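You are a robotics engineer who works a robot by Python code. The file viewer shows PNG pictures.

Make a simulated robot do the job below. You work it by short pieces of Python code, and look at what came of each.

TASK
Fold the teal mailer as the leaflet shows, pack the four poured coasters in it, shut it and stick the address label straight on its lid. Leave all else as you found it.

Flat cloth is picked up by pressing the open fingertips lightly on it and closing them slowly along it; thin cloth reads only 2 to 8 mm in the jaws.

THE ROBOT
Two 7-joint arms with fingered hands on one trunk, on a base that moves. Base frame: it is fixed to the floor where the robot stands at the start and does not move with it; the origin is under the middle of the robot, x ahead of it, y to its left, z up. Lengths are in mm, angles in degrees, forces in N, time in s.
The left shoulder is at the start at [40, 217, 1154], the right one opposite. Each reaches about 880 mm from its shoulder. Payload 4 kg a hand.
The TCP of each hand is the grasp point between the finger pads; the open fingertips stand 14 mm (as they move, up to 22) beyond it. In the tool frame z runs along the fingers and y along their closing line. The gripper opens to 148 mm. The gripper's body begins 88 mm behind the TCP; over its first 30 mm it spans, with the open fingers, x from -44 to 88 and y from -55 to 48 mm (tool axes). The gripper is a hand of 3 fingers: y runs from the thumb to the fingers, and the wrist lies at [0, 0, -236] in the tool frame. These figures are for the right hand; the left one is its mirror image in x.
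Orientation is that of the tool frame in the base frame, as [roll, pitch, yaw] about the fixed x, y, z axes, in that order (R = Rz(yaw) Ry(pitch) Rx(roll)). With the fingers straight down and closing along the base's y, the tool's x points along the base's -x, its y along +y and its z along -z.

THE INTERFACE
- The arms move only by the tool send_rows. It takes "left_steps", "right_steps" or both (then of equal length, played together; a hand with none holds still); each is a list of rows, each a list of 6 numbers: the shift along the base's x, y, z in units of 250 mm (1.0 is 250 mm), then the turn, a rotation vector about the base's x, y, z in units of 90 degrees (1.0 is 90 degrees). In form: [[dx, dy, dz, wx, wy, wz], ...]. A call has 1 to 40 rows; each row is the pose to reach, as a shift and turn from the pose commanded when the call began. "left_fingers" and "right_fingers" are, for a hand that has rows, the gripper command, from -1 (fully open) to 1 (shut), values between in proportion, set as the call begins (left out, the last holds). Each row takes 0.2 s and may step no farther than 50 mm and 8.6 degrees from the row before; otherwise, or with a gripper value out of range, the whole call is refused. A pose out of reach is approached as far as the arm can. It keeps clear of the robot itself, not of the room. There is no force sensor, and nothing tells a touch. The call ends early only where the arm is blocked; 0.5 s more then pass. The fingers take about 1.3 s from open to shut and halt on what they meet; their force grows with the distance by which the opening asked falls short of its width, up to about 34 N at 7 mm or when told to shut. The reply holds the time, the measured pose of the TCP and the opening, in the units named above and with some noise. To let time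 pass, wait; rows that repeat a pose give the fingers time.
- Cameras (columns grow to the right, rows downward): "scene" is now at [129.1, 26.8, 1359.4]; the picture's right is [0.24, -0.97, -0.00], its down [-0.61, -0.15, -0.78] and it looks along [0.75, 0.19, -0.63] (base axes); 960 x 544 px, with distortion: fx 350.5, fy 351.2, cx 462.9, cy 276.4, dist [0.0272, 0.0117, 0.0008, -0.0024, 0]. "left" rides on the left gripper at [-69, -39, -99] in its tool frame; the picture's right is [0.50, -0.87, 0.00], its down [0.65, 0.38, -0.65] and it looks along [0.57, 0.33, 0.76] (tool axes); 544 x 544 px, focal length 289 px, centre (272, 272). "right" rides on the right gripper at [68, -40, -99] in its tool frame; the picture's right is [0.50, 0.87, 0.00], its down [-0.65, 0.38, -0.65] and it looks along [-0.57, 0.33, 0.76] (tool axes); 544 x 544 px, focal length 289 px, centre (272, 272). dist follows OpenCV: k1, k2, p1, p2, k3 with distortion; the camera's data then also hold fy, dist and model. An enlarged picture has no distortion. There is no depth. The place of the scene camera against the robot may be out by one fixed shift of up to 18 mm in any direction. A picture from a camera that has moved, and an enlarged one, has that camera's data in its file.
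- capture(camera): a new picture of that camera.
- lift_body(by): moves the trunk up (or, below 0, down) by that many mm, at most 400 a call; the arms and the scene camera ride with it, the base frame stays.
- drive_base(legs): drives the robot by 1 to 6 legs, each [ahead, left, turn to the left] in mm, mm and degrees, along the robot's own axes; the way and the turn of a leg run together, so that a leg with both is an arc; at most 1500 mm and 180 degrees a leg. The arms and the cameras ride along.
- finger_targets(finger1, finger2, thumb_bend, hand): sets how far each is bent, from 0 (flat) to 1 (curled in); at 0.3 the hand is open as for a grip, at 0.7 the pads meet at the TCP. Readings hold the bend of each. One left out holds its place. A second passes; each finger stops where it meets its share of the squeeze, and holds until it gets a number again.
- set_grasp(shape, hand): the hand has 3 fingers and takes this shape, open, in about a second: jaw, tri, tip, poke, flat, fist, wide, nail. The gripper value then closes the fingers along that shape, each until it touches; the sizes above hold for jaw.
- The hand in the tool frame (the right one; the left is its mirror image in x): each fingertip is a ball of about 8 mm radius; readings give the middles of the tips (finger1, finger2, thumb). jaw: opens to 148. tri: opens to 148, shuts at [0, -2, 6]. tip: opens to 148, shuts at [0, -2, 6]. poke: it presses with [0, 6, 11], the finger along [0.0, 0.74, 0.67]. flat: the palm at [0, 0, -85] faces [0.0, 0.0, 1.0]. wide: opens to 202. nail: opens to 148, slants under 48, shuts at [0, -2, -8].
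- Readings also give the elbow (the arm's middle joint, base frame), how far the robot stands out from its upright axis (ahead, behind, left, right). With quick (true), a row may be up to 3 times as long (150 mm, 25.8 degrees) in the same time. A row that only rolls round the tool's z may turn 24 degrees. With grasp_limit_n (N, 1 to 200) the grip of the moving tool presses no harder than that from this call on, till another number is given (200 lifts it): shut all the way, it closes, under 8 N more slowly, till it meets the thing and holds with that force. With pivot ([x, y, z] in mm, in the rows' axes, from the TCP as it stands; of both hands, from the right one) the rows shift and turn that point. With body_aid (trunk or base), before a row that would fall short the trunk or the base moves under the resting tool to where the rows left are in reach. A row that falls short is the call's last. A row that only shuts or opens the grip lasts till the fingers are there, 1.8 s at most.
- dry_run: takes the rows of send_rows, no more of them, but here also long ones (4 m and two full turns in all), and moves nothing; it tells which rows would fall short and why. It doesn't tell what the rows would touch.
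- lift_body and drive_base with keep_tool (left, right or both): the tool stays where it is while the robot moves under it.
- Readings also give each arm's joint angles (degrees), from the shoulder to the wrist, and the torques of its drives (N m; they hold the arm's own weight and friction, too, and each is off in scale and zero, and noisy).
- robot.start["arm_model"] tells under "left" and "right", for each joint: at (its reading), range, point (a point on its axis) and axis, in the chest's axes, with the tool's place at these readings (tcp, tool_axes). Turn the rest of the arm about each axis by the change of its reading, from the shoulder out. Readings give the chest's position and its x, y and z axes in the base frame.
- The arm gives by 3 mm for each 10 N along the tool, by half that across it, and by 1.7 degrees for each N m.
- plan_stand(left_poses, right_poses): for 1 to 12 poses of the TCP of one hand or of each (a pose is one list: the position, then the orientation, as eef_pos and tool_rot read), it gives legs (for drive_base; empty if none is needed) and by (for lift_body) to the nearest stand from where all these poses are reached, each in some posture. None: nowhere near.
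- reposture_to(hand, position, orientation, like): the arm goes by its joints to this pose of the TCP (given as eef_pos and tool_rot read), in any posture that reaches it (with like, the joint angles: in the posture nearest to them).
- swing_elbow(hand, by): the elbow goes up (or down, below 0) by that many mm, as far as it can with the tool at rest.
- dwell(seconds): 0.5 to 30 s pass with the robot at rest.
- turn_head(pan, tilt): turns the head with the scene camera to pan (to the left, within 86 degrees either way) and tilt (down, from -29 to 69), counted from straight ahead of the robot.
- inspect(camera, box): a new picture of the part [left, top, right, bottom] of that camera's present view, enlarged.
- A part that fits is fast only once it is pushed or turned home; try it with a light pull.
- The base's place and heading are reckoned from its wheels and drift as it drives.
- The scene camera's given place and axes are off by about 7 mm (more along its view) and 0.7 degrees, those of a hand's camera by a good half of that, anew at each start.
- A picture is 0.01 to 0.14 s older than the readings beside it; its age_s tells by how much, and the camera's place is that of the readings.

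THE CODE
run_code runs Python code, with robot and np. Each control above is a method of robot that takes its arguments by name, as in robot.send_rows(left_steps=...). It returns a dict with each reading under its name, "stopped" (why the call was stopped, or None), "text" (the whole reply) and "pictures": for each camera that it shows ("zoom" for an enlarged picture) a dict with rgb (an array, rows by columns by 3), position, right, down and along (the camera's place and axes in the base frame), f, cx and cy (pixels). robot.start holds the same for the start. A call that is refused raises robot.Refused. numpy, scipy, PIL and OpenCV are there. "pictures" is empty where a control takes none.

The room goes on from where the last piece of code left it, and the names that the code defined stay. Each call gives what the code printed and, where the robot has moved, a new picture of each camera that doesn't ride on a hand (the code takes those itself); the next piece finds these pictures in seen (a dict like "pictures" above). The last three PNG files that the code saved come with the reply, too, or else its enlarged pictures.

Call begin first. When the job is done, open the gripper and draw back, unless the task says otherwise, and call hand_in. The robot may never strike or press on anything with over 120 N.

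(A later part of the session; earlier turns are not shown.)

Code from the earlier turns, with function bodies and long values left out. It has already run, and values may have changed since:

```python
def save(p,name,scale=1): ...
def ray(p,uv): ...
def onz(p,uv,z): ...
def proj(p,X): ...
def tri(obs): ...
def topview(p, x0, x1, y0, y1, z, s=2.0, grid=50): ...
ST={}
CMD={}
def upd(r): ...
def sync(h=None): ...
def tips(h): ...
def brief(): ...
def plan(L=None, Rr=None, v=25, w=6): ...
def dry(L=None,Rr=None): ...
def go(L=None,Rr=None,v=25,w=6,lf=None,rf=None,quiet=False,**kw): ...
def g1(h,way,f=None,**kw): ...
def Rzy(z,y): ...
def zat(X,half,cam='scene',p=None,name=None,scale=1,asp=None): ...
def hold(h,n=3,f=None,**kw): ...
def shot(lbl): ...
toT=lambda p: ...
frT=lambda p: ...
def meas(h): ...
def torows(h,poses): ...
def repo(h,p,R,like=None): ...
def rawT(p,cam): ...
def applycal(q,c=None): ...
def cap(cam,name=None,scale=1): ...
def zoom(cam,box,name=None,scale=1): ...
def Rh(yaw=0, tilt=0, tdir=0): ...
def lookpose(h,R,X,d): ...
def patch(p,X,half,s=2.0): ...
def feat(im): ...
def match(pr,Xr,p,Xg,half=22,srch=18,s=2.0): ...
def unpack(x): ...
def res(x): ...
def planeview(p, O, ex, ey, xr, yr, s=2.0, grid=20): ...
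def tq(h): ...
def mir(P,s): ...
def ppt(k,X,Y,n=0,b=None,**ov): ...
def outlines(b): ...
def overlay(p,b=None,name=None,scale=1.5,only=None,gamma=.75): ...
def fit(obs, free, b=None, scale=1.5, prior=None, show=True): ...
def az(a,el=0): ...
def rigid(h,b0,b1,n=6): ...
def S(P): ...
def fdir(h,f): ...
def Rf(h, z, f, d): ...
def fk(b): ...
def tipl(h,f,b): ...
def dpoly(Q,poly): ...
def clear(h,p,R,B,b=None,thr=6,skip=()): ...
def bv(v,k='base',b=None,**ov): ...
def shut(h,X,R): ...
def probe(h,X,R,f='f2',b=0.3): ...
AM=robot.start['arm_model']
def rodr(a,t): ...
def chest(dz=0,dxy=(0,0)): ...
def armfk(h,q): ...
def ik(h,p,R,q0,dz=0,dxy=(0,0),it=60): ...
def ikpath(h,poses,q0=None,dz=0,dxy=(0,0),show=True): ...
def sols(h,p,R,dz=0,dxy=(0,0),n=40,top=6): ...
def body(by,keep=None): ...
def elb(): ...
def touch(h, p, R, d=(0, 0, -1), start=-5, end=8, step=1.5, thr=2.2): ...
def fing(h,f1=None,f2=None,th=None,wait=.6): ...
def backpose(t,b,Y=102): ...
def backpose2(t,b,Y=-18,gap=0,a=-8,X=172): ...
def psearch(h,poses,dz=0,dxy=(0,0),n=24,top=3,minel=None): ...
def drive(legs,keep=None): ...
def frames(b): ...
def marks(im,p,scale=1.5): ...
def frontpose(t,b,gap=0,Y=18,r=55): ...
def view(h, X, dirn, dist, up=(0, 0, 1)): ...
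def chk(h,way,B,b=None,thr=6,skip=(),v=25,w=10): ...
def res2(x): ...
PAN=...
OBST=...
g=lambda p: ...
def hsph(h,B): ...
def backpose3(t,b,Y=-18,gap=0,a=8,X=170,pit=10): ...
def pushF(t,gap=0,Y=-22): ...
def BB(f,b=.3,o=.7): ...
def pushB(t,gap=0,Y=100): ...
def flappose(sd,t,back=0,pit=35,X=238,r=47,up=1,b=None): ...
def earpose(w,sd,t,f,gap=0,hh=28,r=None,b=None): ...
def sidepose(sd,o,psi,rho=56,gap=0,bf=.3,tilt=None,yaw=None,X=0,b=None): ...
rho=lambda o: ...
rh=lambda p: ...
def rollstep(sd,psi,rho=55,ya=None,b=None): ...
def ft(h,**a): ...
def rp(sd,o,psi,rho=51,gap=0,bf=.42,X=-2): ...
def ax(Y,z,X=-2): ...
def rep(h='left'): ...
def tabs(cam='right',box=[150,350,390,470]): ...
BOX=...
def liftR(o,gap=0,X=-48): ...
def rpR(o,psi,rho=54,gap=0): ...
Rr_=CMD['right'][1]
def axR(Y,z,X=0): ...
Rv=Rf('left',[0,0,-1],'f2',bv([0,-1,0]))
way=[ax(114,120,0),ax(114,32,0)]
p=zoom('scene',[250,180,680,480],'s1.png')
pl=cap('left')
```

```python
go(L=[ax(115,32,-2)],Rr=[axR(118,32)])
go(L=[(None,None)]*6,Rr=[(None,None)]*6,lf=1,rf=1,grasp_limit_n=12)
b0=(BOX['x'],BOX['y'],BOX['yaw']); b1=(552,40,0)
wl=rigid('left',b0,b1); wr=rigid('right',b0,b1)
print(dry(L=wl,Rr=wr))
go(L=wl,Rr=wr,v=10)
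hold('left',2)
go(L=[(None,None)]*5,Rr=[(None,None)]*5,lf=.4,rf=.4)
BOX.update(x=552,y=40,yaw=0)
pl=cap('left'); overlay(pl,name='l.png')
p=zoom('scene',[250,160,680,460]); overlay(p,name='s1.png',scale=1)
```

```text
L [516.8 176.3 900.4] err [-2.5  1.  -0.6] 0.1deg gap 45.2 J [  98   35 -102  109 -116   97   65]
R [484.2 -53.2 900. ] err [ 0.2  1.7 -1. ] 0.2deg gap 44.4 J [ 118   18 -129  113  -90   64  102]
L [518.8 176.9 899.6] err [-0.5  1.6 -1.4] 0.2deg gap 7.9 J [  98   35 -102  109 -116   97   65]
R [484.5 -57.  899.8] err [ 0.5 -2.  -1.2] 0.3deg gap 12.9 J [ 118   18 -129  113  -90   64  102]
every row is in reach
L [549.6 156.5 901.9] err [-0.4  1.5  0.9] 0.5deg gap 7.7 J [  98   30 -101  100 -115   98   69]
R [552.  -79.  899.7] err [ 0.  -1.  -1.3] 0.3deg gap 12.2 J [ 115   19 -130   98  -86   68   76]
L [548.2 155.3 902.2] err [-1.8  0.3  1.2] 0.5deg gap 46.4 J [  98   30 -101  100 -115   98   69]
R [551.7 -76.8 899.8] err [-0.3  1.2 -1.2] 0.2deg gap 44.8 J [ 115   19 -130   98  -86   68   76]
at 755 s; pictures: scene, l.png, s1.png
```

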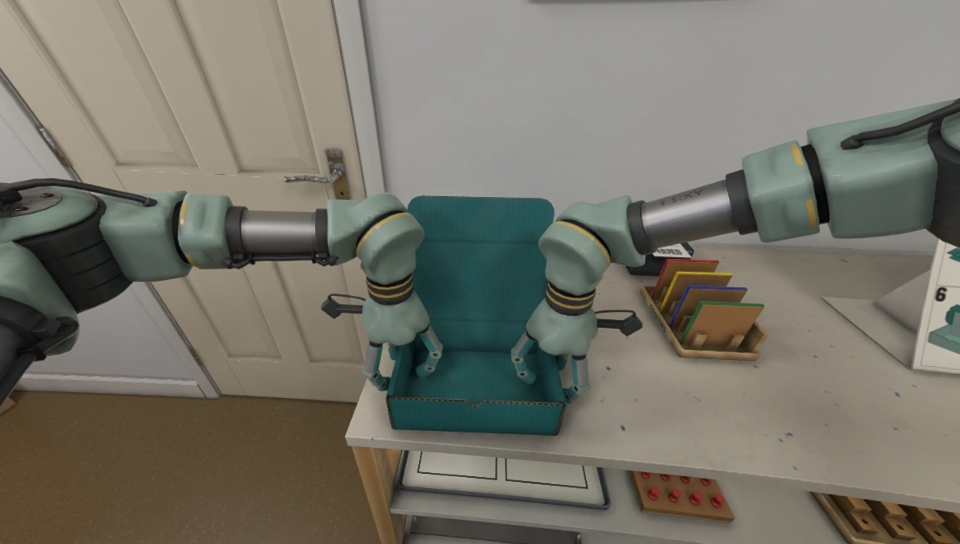

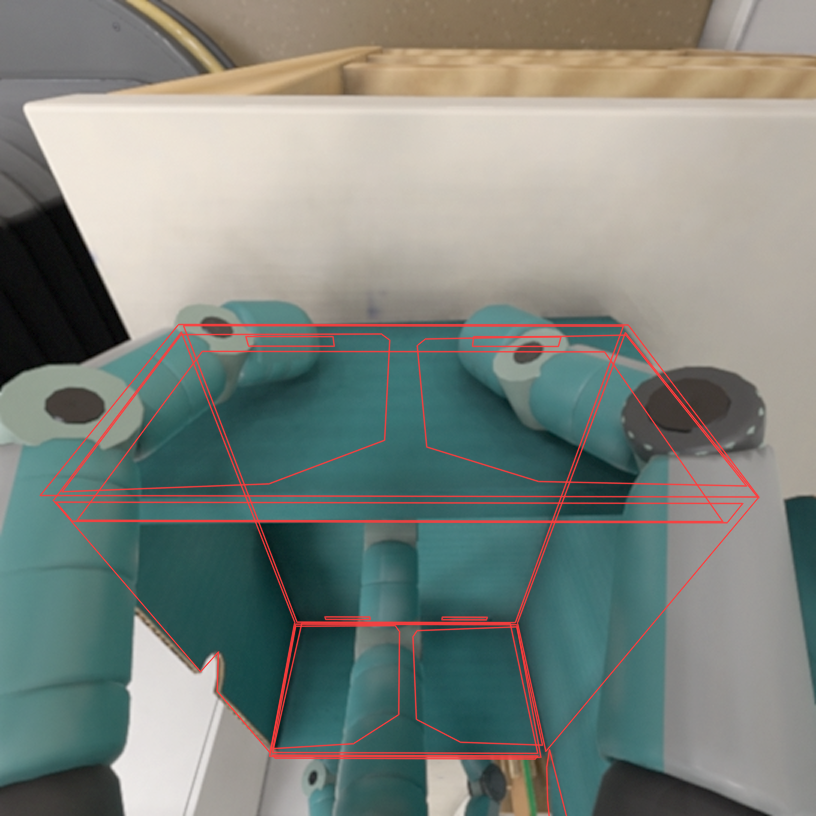

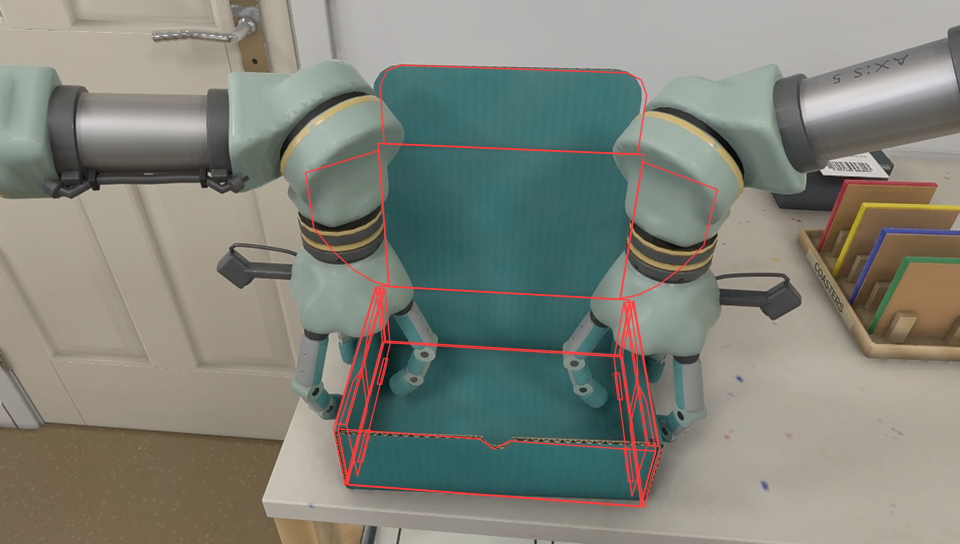

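```python
Rv=Rf('left',[0,0,-1],'f2',bv([0,-1,0])); Rr_=Rf('right',[0,0,-1],'f2',bv([0,1,0]))
for pit in (35,50):
  for up in (1,-1):
    print('pit',pit,'up',up)
    P=[flappose('L',t,pit=pit,up=up,X=245) for t in (3,30,60,90,110,126)]
    for t,(p,R) in zip((3,30,60,90,110,126),P):
        print('  ',t,clear('left',p,R,[.7]*3,dict(BOX,dL=t),skip=('dL',)),'|',clear('left',p,R,[.58]*3,dict(BOX,dL=t),skip=('dL',)))
    psearch('left',P)
print(ST['left_joint angles'])
```

```text
pit 35 up 1
   3 dL/f1d:-1 dL/f1T:-3 dL/f2m:5 dL/f2d:-1 dL/f2T:-3 dL/thd:2 dL/thT:-2 | 
   30 dL/f1d:-1 dL/f1T:-3 dL/f2m:5 dL/f2d:-1 dL/f2T:-3 dL/thd:2 dL/thT:-2 | 
   60 dL/f1d:-1 dL/f1T:-3 dL/f2m:5 dL/f2d:-1 dL/f2T:-3 dL/thd:2 dL/thT:-2 | 
   90 dL/f1d:-1 dL/f1T:-3 dL/f2m:5 dL/f2d:-1 dL/f2T:-3 dL/thd:2 dL/thT:-2 | 
   110 dL/f1d:-1 dL/f1T:-3 dL/f2m:5 dL/f2d:-1 dL/f2T:-3 dL/thd:2 dL/thT:-2 | 
   126 dL/f1d:-1 dL/f1T:-3 dL/f2m:5 dL/f2d:-1 dL/f2T:-3 dL/thd:2 dL/thT:-2 | 
  m14 [  69   36  -38   70  146 -114 -105] -> [ 106   10 -102  107  123 -146   94] elbow [ 387  443 1054] [ 443  277 1239]
  m8 [  81   43  -66   70  156  -95 -120] -> [ 113    8 -110  107  117 -130   86] elbow [ 376  473 1109] [ 431  266 1277]
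  m2 [ 73  39 -48  70 -98 106   2] -> [ 112    8 -109  107 -159  132  170] elbow [ 382  458 1074] [ 433  268 1271]
pit 35 up -1
   3 dL/f1m:5 dL/f1d:-1 dL/f1T:-3 dL/f2d:-1 dL/f2T:-3 dL/thd:2 dL/thT:-2 | 
   30 dL/f1m:5 dL/f1d:-1 dL/f1T:-3 dL/f2d:-1 dL/f2T:-3 dL/thd:2 dL/thT:-2 | 
   60 dL/f1m:5 dL/f1d:-1 dL/f1T:-3 dL/f2d:-1 dL/f2T:-3 dL/thd:2 dL/thT:-2 | 
   90 dL/f1m:5 dL/f1d:-1 dL/f1T:-3 dL/f2d:-1 dL/f2T:-3 dL/thd:2 dL/thT:-2 | 
   110 dL/f1m:5 dL/f1d:-1 dL/f1T:-3 dL/f2d:-1 dL/f2T:-3 dL/thd:2 dL/thT:-2 | 
   126 dL/f1m:5 dL/f1d:-1 dL/f1T:-3 dL/f2d:-1 dL/f2T:-3 dL/thd:2 dL/thT:-2 | 
  m-40 [ 104   43 -112   68  -44   79  170] -> [  42  -21  -23  112    7 -150  170] elbow [ 373  472 1199] [335 103 909]
  m-40 [  63   17    0   68  150 -162  111] -> [  42  -21  -23  112    7 -150  170] elbow [ 414  354 1008] [335 103 909]
  m-40 [ 117   34 -145   68  -13   77  152] -> [  42  -21  -23  112    7 -150  170] elbow [ 380  436 1263] [335 103 909]
pit 50 up 1
   3 dL/f1d:-1 dL/f1T:-3 dL/f2m:5 dL/f2d:-1 dL/f2T:-3 dL/thd:2 dL/thT:-2 | 
   30 dL/f1d:-1 dL/f1T:-3 dL/f2m:5 dL/f2d:-1 dL/f2T:-3 dL/thd:2 dL/thT:-2 | 
   60 dL/f1d:-1 dL/f1T:-3 dL/f2m:5 dL/f2d:-1 dL/f2T:-3 dL/thd:2 dL/thT:-2 | 
   90 dL/f1d:-1 dL/f1T:-3 dL/f2m:5 dL/f2d:-1 dL/f2T:-3 dL/thd:2 dL/thT:-2 | 
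   110 dL/f1d:-1 dL/f1T:-3 dL/f2m:5 dL/f2d:-1 dL/f2T:-3 dL/thd:2 dL/thT:-2 | 
   126 dL/f1d:-1 dL/f1T:-3 dL/f2m:5 dL/f2d:-1 dL/f2T:-3 dL/thd:2 dL/thT:-2 | lid/f2m:4 lid/f2d:3 lid/f2T:4 tuck/f2m:6
  m20 [  79   35  -50   70  144 -119  -98] -> [ 111   13 -101  100  123 -126   73] elbow [ 402  434 1099] [ 432  299 1263]
  m7 [ 95  40 -85  70 -83  96   5] -> [ 111   13 -102  100 -144  124  165] elbow [ 388  458 1172] [ 431  298 1268]
  m2 [  69   21  -16   70  151 -162  -65] -> [ 102   14  -90  100  128 -145   83] elbow [ 422  369 1044] [ 445  304 1217]
pit 50 up -1
   3 dL/f1m:5 dL/f1d:-1 dL/f1T:-3 dL/f2d:-1 dL/f2T:-3 dL/thd:2 dL/thT:-2 | 
   30 dL/f1m:5 dL/f1d:-1 dL/f1T:-3 dL/f2d:-1 dL/f2T:-3 dL/thd:2 dL/thT:-2 | 
   60 dL/f1m:5 dL/f1d:-1 dL/f1T:-3 dL/f2d:-1 dL/f2T:-3 dL/thd:2 dL/thT:-2 | 
   90 dL/f1m:5 dL/f1d:-1 dL/f1T:-3 dL/f2d:-1 dL/f2T:-3 dL/thd:2 dL/thT:-2 | 
   110 dL/f1m:5 dL/f1d:-1 dL/f1T:-3 dL/f2d:-1 dL/f2T:-3 dL/thd:2 dL/thT:-2 | 
   126 dL/f1m:5 dL/f1d:-1 dL/f1T:-3 dL/f2d:-1 dL/f2T:-3 dL/thd:2 dL/thT:-2 | 
  m-152 [  74   30  -37   68  142 -132   90] -> [ 136    4 -145   80  150  -66  170] elbow [ 411  411 1076] [ 363  255 1387]
  m-152 [  88   38  -69   68  149 -106   71] -> [ 136    4 -145   80  150  -66  170] elbow [ 396  449 1139] [ 363  255 1387]
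  m-152 [ 122   29 -145   68  -27   77  163] -> [ 136    4 -145   80  150  -66  170] elbow [ 383  408 1292] [ 363  255 1387]
[97.5, 29.9, -101.1, 100.1, -115.0, 98.3, 69.2]
at 755 s; pictures: none, as the robot has not moved
```

```python
hold('right',6,f=1,grasp_limit_n=200)
way=[ax(115,130,-5),(ppt('base',-40,200,190),Rv)]
print(chk('left',way,[.55]*3,thr=4))
go(L=way)
p,R=flappose('L',3,back=100,pit=45,X=243)
o=psearch('left',[(p,R)]+[flappose('L',t,pit=45,X=243) for t in (3,30,60,90,110,130)])
print(p)
```

```text
0
L [ 511.2  241.9 1052.9] err [-0.8  1.9 -0.1] 0.5deg gap 45.6 J [ 117   43 -100  106 -106  114   54]
R [551.7 -76.3 899.8] err [-0.3  1.7 -1.2] 0.1deg gap 9.9 J [ 115   19 -130   98  -86   68   76]
  m5 [  80   32  -27   57  159 -154  -78] -> [ 105   11  -96   99  128 -145   89] elbow [ 409  427 1114] [ 445  283 1230]
  m2 [  86   38  -46   57 -122  134  -15] -> [ 107   10  -99   99 -160  139  159] elbow [ 395  452 1138] [ 442  282 1243]
  m2 [  92   41  -64   57  162 -122 -106] -> [ 115    8 -109   99  122 -122   77] elbow [ 384  466 1165] [ 427  270 1286]
[ 636.8  267.6 1103.8]
at 761 s; pictures: scene
```

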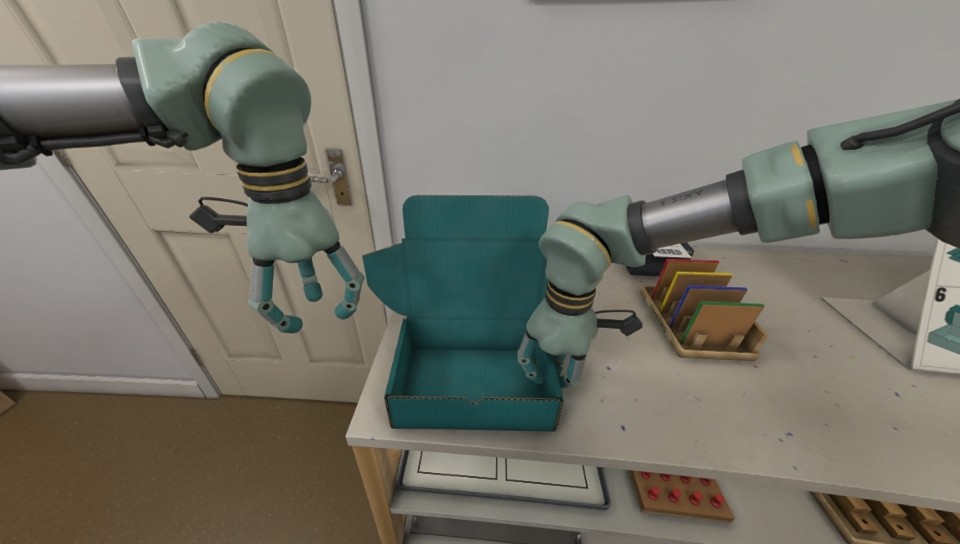

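```python
print(AM['left']['range'])
p,R=flappose('L',3,back=100,pit=45,X=243)
go(L=[(np.array([470,380,1100.]),None)])
repo('left',np.array([540,380,1110.]),R,like=[85,40,-55,80,150,-115,-100])
way=[(p,R)]
print(dry(L=way)); go(L=way)
ps=zoom('scene',[280,160,680,460]); overlay(ps,name='s1.png',scale=1)
pl=cap('left'); overlay(pl,name='l.png')
```

```text
[[-66.0, 170.0], [-23.0, 147.0], [-147.0, 147.0], [2.0, 144.0], [-164.0, 164.0], [-164.0, 164.0], [-172.0, 172.0]]
L [ 469.5  380.5 1099.6] err [-0.5  0.5 -0.4] 0.4deg gap 45.6 J [ 132   60 -109  105 -111  127   29]
R [552.6 -76.4 900.5] err [ 0.6  1.6 -0.5] 0.2deg gap 9.9 J [ 115   19 -130   98  -86   68   75]
L [ 540.8  379.5 1110.5] err [ 0.8 -0.5  0.5] 0.2deg gap 45.6 J [-38 131  19  72 -37 100 -35]
R [552.6 -76.6 900.5] err [ 0.6  1.4 -0.5] 0.2deg gap 11.0 J [ 115   19 -129   98  -86   69   76]
every row is in reach
L [ 636.4  270.2 1103.8] err [-0.4  2.6 -0. ] 0.3deg gap 45.9 J [-54 145  33  59 -30  96 -28]
R [552.7 -76.6 900.5] err [ 0.7  1.4 -0.5] 0.2deg gap 11.0 J [ 115   19 -129   98  -86   69   76]
at 771 s; pictures: scene, s1.png, l.png
```

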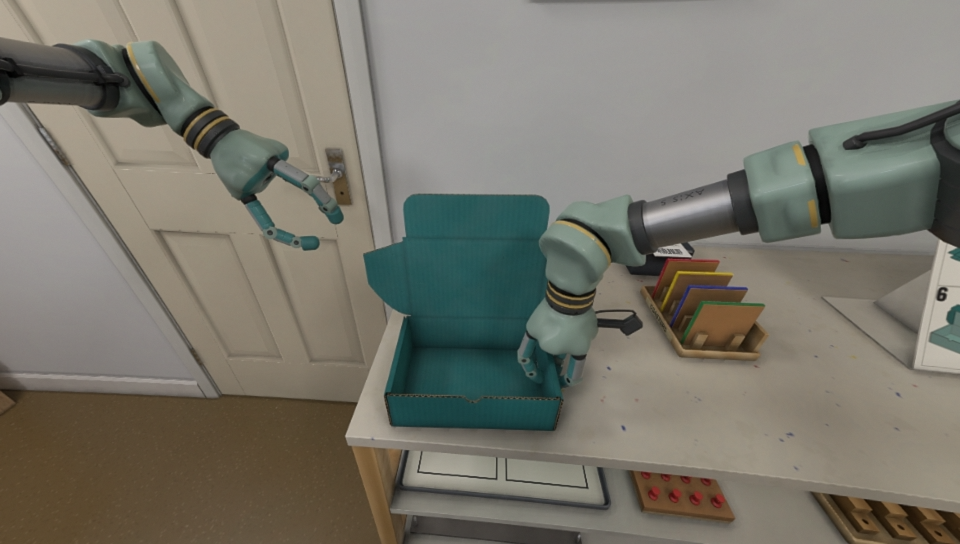

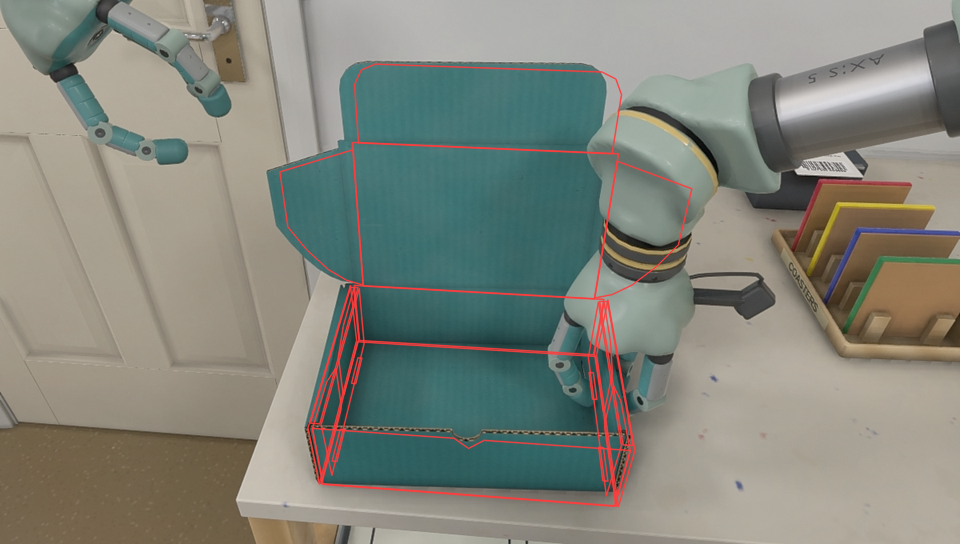

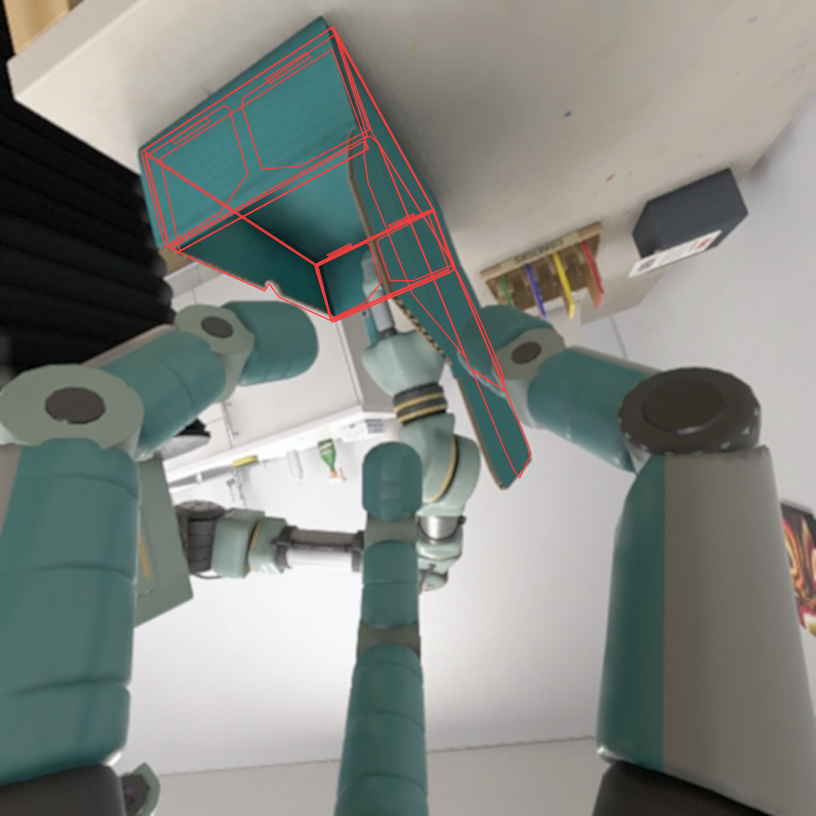

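```python
p,R=CMD['right']; go(Rr=[(p+[0,0,-7],R)],v=4)
P=[flappose('L',t,pit=45,X=243) for t in (3,30,60,90,110,130)]
print(dry(L=P))
ikpath('left',P)
ps=zoom('scene',[280,160,680,460]); overlay(ps,name='s1.png',scale=1)
pl=cap('left'); overlay(pl,name='l.png')
```

```text
L [ 636.1  271.  1103.8] err [-0.7  3.3 -0. ] 0.2deg gap 45.9 J [-54 145  33  59 -30  96 -28]
R [554.1 -77.3 897.8] err [2.1 0.7 3.8] 0.2deg gap 10.5 J [ 114   20 -128   98  -89   70   76]
left hand would fall short: row 5, 6 (row 5: joint 1, 2 at its end (1 is at the shoulder); short by 20.0 mm and 20.0 degrees; another posture of the arm reaches the last pose; with body_aid the robot looks for a place from which the rows are in reach)
[-63 145  45  70 -32  76 -14] 0
[-47 141  32 100 -25  33  28] 0
[ -41  145   35  120 -114   27  148] 0
[ -64  145   73  125 -141   91  159] 92
[ -64  145   74  125 -143  101  169] 125
[ -64  145   77  120 -142  111  170] 128
at 772 s; pictures: scene, s1.png, l.png
```

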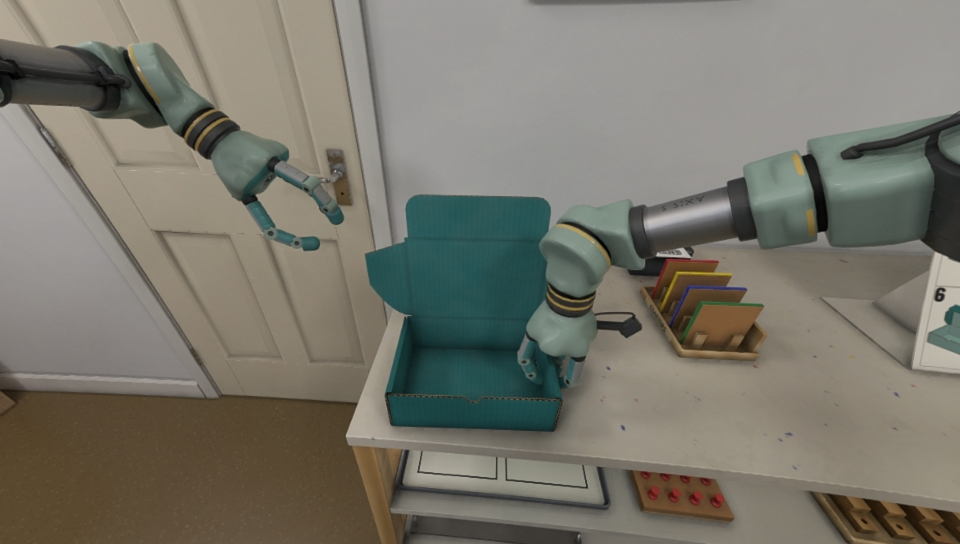

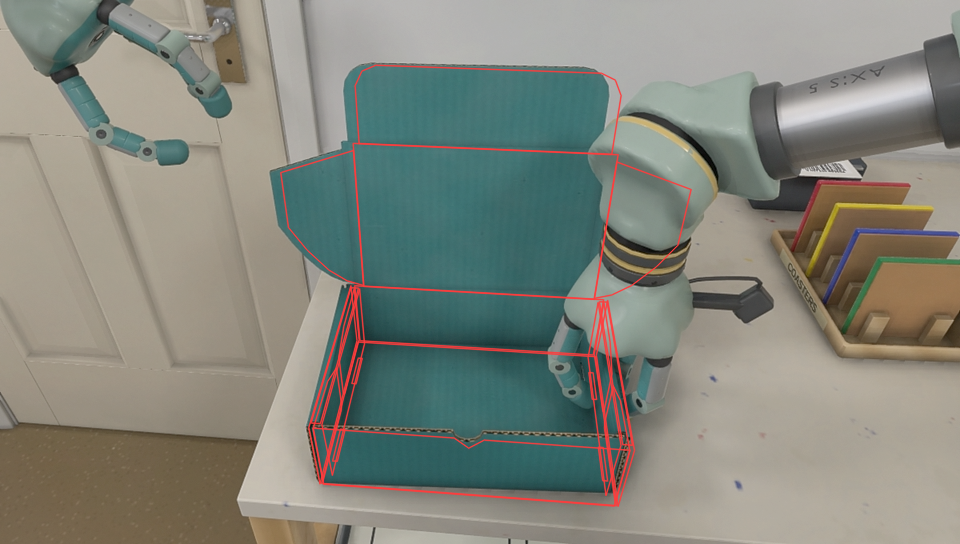

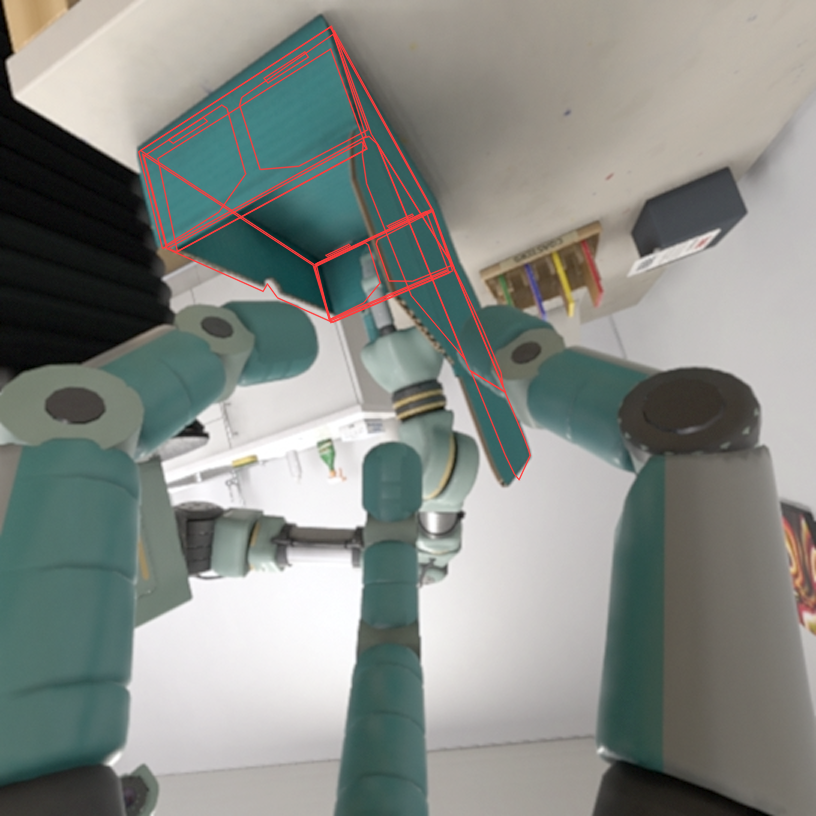

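```python
obs=[(ps,'F',-149.4,115.8,309*1.5,424*1.5),(ps,'F',-149.4,-115.8,629*1.5,436*1.5),(ps,'F',-138.4,0,469*1.5,440*1.5),(ps,'dL',267.8,170.5,270*1.5,171*1.5),(ps,'lid',296.4,107.3,342*1.5,142*1.5),
(pl,'dL',267.8,170.5,384,295),(pl,'F',-138.4,0,270,279),(pl,'oL',77.7,117.9,323,16),(pl,'oL',-77.7,117.9,139,149),(pl,'tuck',363,85.3,509,484)]
obs=[(p,k,X,Y,u if p is pl else (u/1.5+.5)*1.5-.5,v if p is pl else (v/1.5+.5)*1.5-.5) for p,k,X,Y,u,v in obs]
b=fit(obs,['x','y','yaw','lid','dL','tuck'])
p,R=CMD['left']
pp=np.array([500,400,1110.])
go(L=[(pp,R)])
o=sols('left',pp,R,n=80,top=12)
```

```text
{'x': 558.0, 'y': 44.2, 'yaw': 2.7, 'lid': -1.8, 'dL': 7.0, 'tuck': 4.9} res [7 5 2 8 1 6 2 3 2 0]
L [ 499.9  399.2 1108.1] err [-0.1 -0.8 -1.9] 0.1deg gap 45.9 J [-31 123  19  80 -45 100 -31]
R [554.1 -77.4 897.7] err [2.1 0.6 3.7] 0.2deg gap 11.0 J [ 114   20 -128   98  -88   70   76]
  m42 [103  69 -83  78 -87 122 -17] elbow [ 241  578 1181]
  m24 [-33 123  23  78 -47 102 -30] elbow [ 226  549 1299]
  m23 [ 130   10  124   78    2  141 -114] elbow [ 370  335 1359]
  m11 [-55 112  65  78 -72 113 -19] elbow [ 230  576 1223]
  m11 [  72   60  -31   78 -126  153  -26] elbow [ 281  557 1108]
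  m2 [ -32  124   20   78 -162 -101 -150] elbow [ 227  544 1306]
  m2 [142  21 145  78   0 116 -85] elbow [ 316  393 1389]
  m2 [ 142   62 -145   78  -55  105  -26] elbow [ 224  561 1273]
  m2 [-31 145 -14  78 -14 103 -60] elbow [ 265  463 1379]
at 774 s; pictures: scene
```

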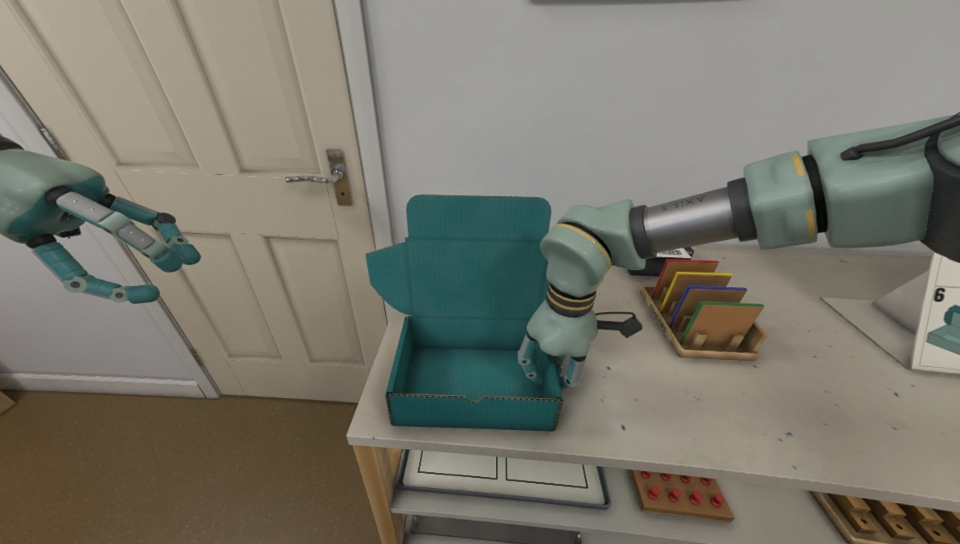

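```python
BOX.update(b); BOX['tuck']=2
def fpose(sd,t,f='th',side=-1,back=0,pit=45,X=243,r=47,b=None):
    h='left' if sd=='L' else 'right'; s=1 if sd=='L' else -1; k='d'+sd; ov={k:t}
    zd=bv([-np.sin(np.radians(pit)),-s*np.cos(np.radians(pit)),0],k,b=b,**ov); n=bv([0,0,side],k,b=b,**ov)
    R=Rf(h,zd,f,n); return ppt(k,X,s*(107.3+r),0,b=b,**ov)-R.apply(np.array([0,0,4+back])+2*fdir(h,f)),R
T_=(7,30,60,90,110,132)
for f,side in (('th',-1),('f1',1),('f2',1),('f1',-1),('f2',-1)):
    P=[fpose('L',T_[0],f,side,back=100)]+[fpose('L',t,f,side) for t in T_]
    print(f,side,[clear('left',*fpose('L',t,f,side),[.58]*3,dict(BOX,dL=t)) for t in T_])
    o=ikpath('left',P,q0=[103,69,-83,78,-87,122,-17],show=False)
    print('   ',[(np.round(q).astype(int).tolist(),round(e)) for q,e in (o[0],o[1],o[4],o[-1])])
```

```text
th -1 ['', '', '', '', '', 'lid/f2m:3 lid/f2d:2 lid/f2T:2 tuck/f2m:5']
    [([99, 49, -80, 69, -84, 104, 4], 0), ([90, 46, -78, 77, -83, 88, 16], 0), ([104, 33, -93, 123, -154, 109, 148], 0), ([109, 9, -103, 95, -155, 136, 164], 0)]
f1 1 ['', '', '', '', '', '']
    [([100, 48, -81, 67, -83, 104, 63], 0), ([90, 45, -79, 76, -82, 88, 75], 0), ([86, 34, -63, 115, -162, 129, 170], 61), ([108, -10, -102, 41, -162, 151, 170], 136)]
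f2 1 ['', '', '', '', '', '']
    [([98, 48, -79, 67, -85, 105, -57], 0), ([89, 45, -76, 76, -85, 90, -45], 0), ([103, 34, -91, 123, -155, 110, 86], 0), ([108, 9, -102, 96, -157, 138, 102], 0)]
f1 -1 ['', '', '', '', '', 'lid/thm:3 lid/thd:2 lid/thT:2 tuck/thm:5']
    [([97, 49, -77, 69, -86, 105, -116], 0), ([88, 45, -75, 77, -86, 90, -104], 0), ([102, 33, -90, 123, -156, 112, 25], 0), ([107, 9, -101, 95, -159, 139, 41], 0)]
f2 -1 ['', '', '', '', '', 'lid/f1m:3 lid/f1d:2 lid/f1T:2 tuck/f1m:5']
    [([101, 49, -83, 68, -81, 102, 124], 0), ([92, 46, -81, 77, -81, 86, 136], 0), ([65, 34, -23, 98, -162, 136, 170], 224), ([102, -21, -89, 4, -158, 124, 170], 363)]
at 774 s; pictures: none, as the robot has not moved
```

```python
p,R=fpose('L',7,'f2',1,back=100,pit=50)
go(L=[(pp,R)],w=8)
q,e=ik('left',pp,R,[103,69,-83,78,-87,122,-77]); print(q,e)
repo('left',pp,R,like=q)
P=[(p,R)]+[fpose('L',t,'f2',1,pit=50) for t in T_]
print(dry(L=P))
```

```text
L [ 498.8  399.6 1108.8] err [-1.2 -0.4 -1.2] 0.3deg gap 45.9 J [-29 118  28  85 -56  96 -73]
R [554.1 -77.4 897.7] err [2.1 0.6 3.7] 0.2deg gap 11.0 J [ 114   20 -128   98  -88   70   76]
[104.9  70.8 -82.   83.6 -89.9 118.3 -65.2] 0.03800774019959312
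L [ 501.8  400.1 1108.9] err [ 1.8  0.1 -1.1] 0.1deg gap 45.9 J [100  72 -75  85 -92 120 -64]
R [554.5 -77.3 897.5] err [2.5 0.7 3.5] 0.2deg gap 11.0 J [ 112   20 -127   98  -90   70   76]
every row is in reach
at 782 s; pictures: scene
```

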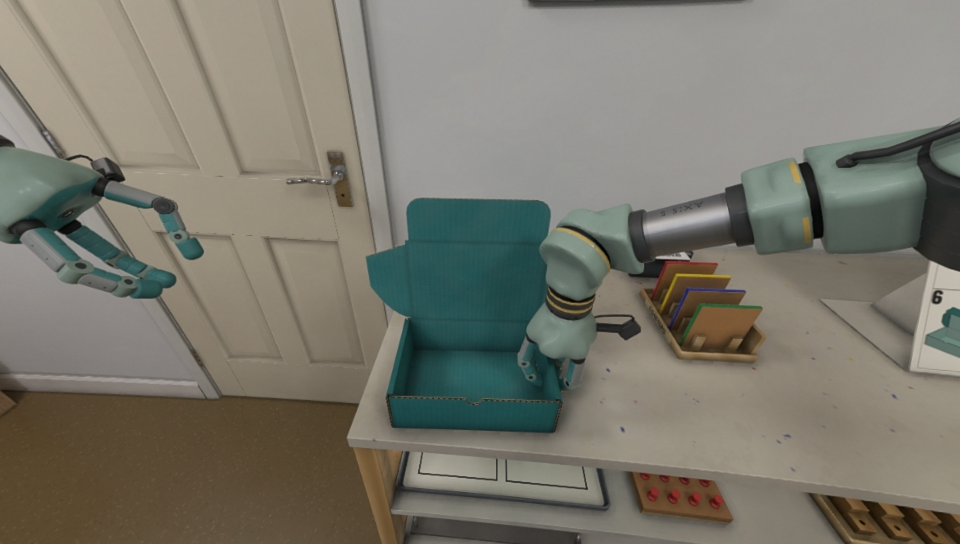

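```python
way=[fpose('L',7,'f2',1,back=100,pit=50),fpose('L',7,'f2',1,back=45,pit=50)]
print(chk('left',way+[fpose('L',7,'f2',1,pit=50)],[.55]*3,thr=4))
go(L=way)
pl=cap('left'); overlay(pl,name='l.png')
go(L=[fpose('L',7,'f2',1,pit=50)],v=12)
pl=cap('left'); overlay(pl,name='l2.png')
ps=zoom('scene',[280,160,680,460]); overlay(ps,name='s1.png',scale=1)
```

```text
0
L [ 630.5  234.2 1068.7] err [-0.8  0.7  0.8] 0.1deg gap 45.9 J [ 92  45 -72  75 -94 102 -48]
R [554.5 -77.3 897.5] err [2.5 0.7 3.5] 0.2deg gap 11.0 J [ 112   20 -127   98  -90   70   76]
L [ 633.2  203.9 1034.3] err [-0.5 -0.9  1. ] 0.1deg gap 45.9 J [ 88  44 -71  78 -94  97 -43]
R [554.5 -77.3 897.5] err [2.5 0.7 3.5] 0.2deg gap 11.0 J [ 113   20 -127   98  -90   70   76]
at 785 s; pictures: scene, l.png, l2.png, s1.png
```

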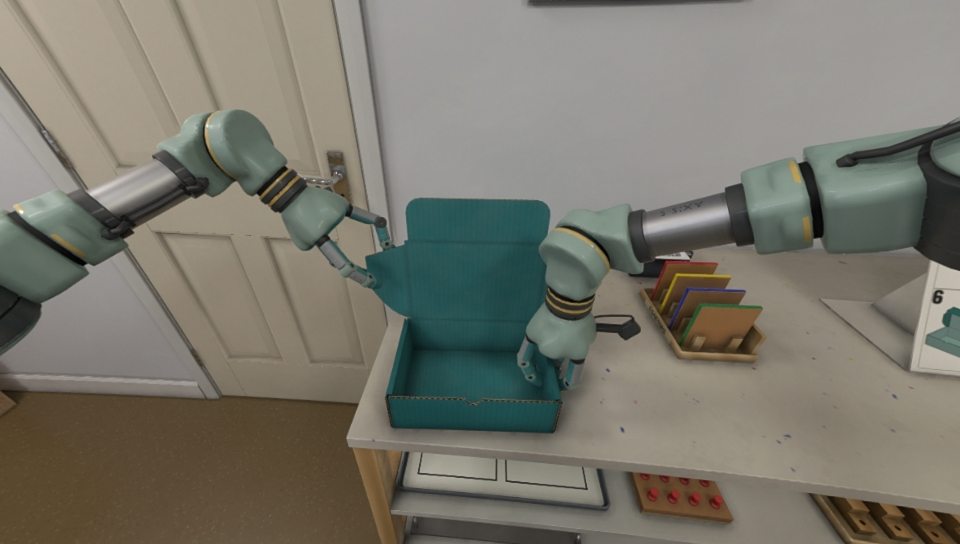

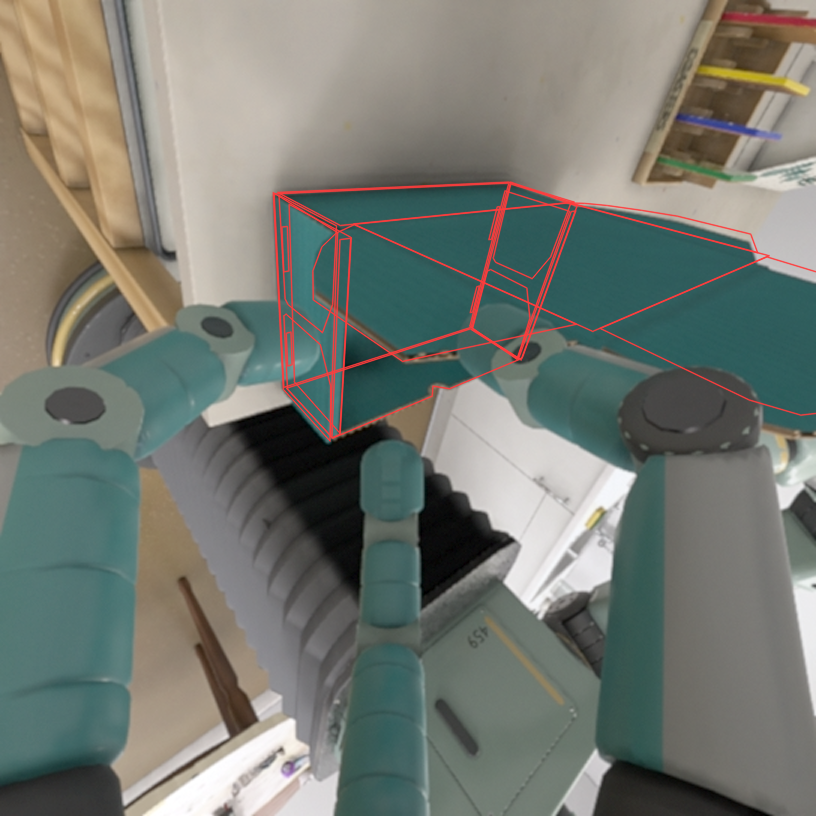

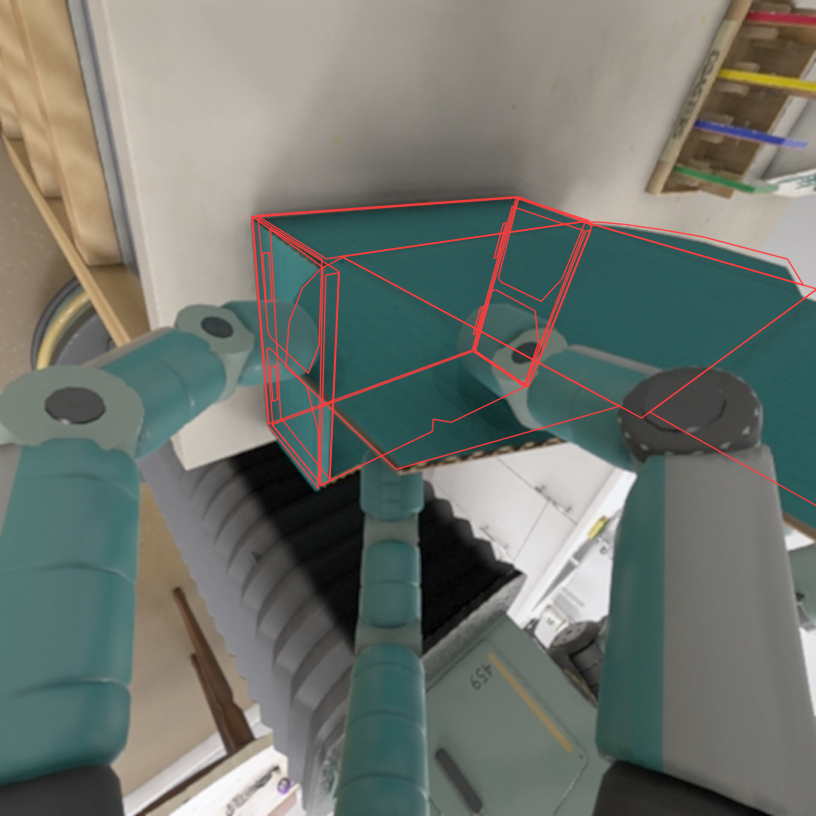

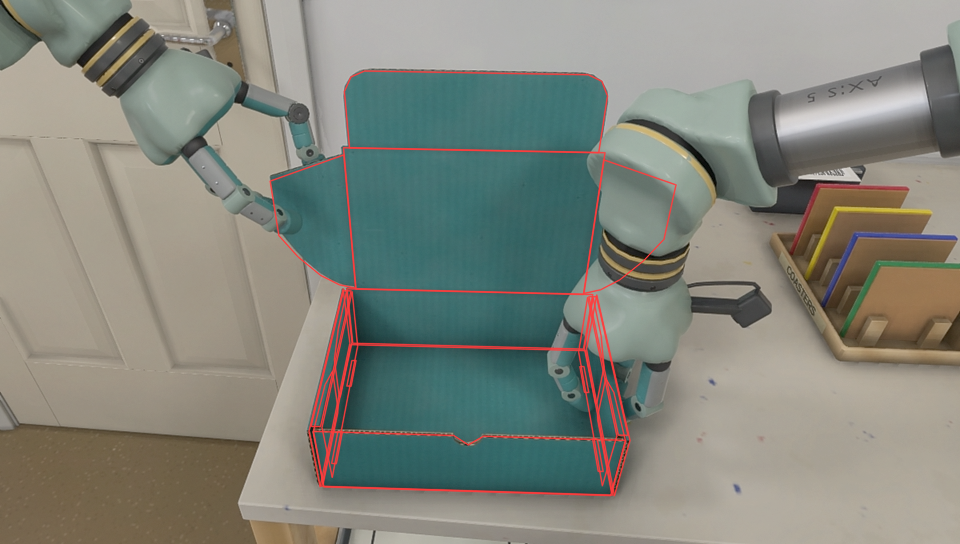

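```python
hold('left',6,f=1,grasp_limit_n=200); brief()
go(L=[fpose('L',t,'f2',1,pit=50) for t in np.linspace(7,90,15)[1:]],w=6)
BOX['dL']=90
pl=cap('left'); overlay(pl,name='l2.png')
ps=zoom('scene',[280,160,680,460]); overlay(ps,name='s1.png',scale=1)
```

```text
L [ 632.6  203.5 1033.1] err [-1.1 -1.3 -0.2] 0.2deg gap 0.2 J [ 88  43 -71  78 -94  96 -43]
R [554.5 -77.4 897.4] err [2.5 0.6 3.4] 0.2deg gap 11.0 J [ 112   20 -127   98  -90   70   76]
L [ 590.   155.4 1036.9] err [ 0.3 -0.7  0.4] 0.3deg gap 0.3 J [  99   34  -84  121 -153  116   79]
R [552.9 -77.3 896.5] err [0.9 0.7 2.5] 0.2deg gap 11.1 J [ 113   20 -127   98  -90   71   76]
at 791 s; pictures: scene, l2.png, s1.png
```

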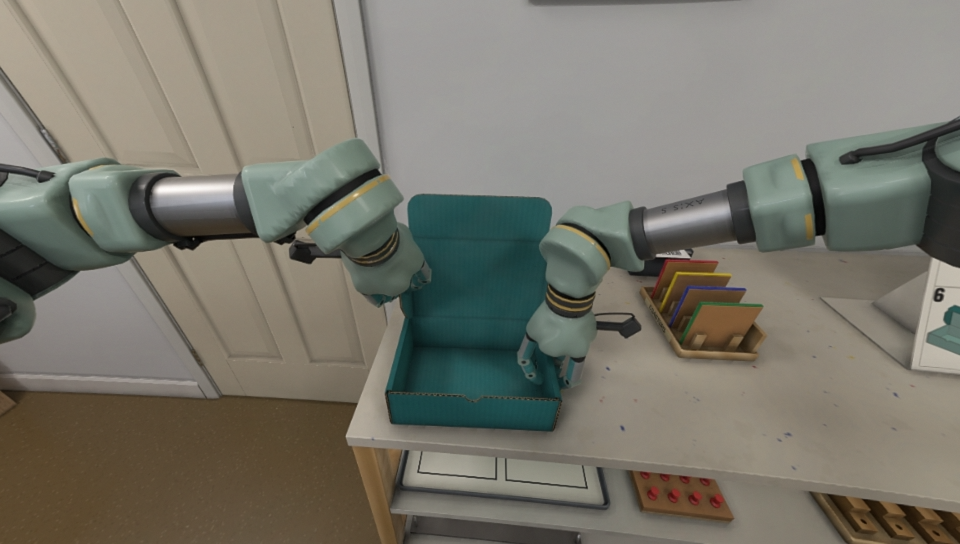

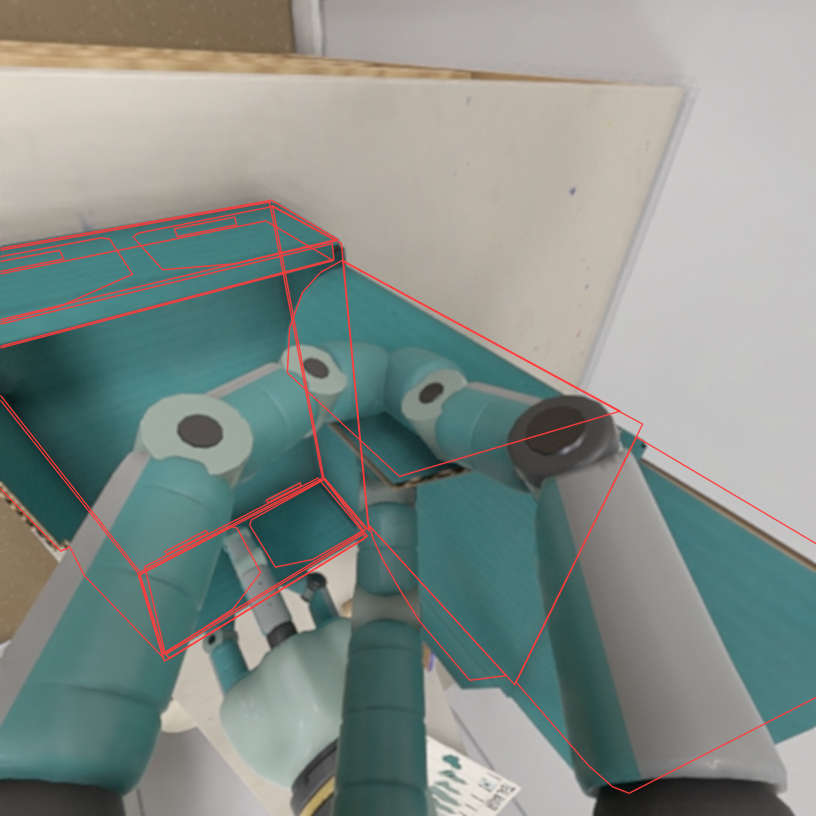

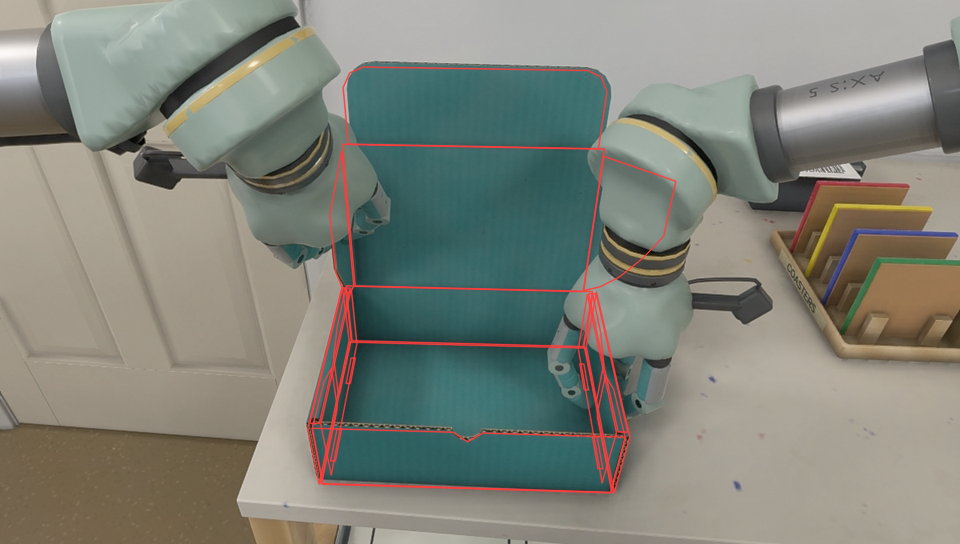

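```python
go(L=[fpose('L',t,'f2',1,pit=50) for t in np.linspace(90,130,9)[1:]],w=5)
hold('left',2)
pl=cap('left'); overlay(pl,dict(BOX,dL=126),name='l.png')
go(L=[fpose('L',t,'f2',1,pit=50) for t in np.linspace(130,96,7)[1:]],w=6)
hold('left',5,f=0.4)
go(L=[fpose('L',96,'f2',1,pit=50,back=40)])
pl=cap('left'); overlay(pl,name='l2.png')
ps=zoom('scene',[280,160,680,460]); overlay(ps,name='s1.png',scale=1)
```

```text
L [ 599.3  123.  1035.5] err [-1.5 -1.1 -0.3] 0.3deg gap 0.3 J [ 113   11 -106   98 -141  125  111]
R [552.9 -77.4 896.5] err [0.9 0.6 2.5] 0.2deg gap 11.1 J [ 113   20 -127   98  -90   70   76]
L [ 589.3  149.9 1036.2] err [-0.5 -1.1 -0.3] 0.2deg gap 0.7 J [ 111   30 -100  119 -143  105   96]
R [552.9 -77.4 896.5] err [0.9 0.6 2.5] 0.2deg gap 11.1 J [ 113   20 -127   98  -90   70   76]
L [ 565.5  146.4 1070.3] err [-1.1 -0.8  1.4] 0.2deg gap 44.4 J [ 116   30  -98  122 -139  109   95]
R [553.  -77.4 896.4] err [1.  0.6 2.4] 0.2deg gap 11.1 J [ 113   20 -127   98  -90   70   76]
at 799 s; pictures: scene, l.png, l2.png, s1.png
```

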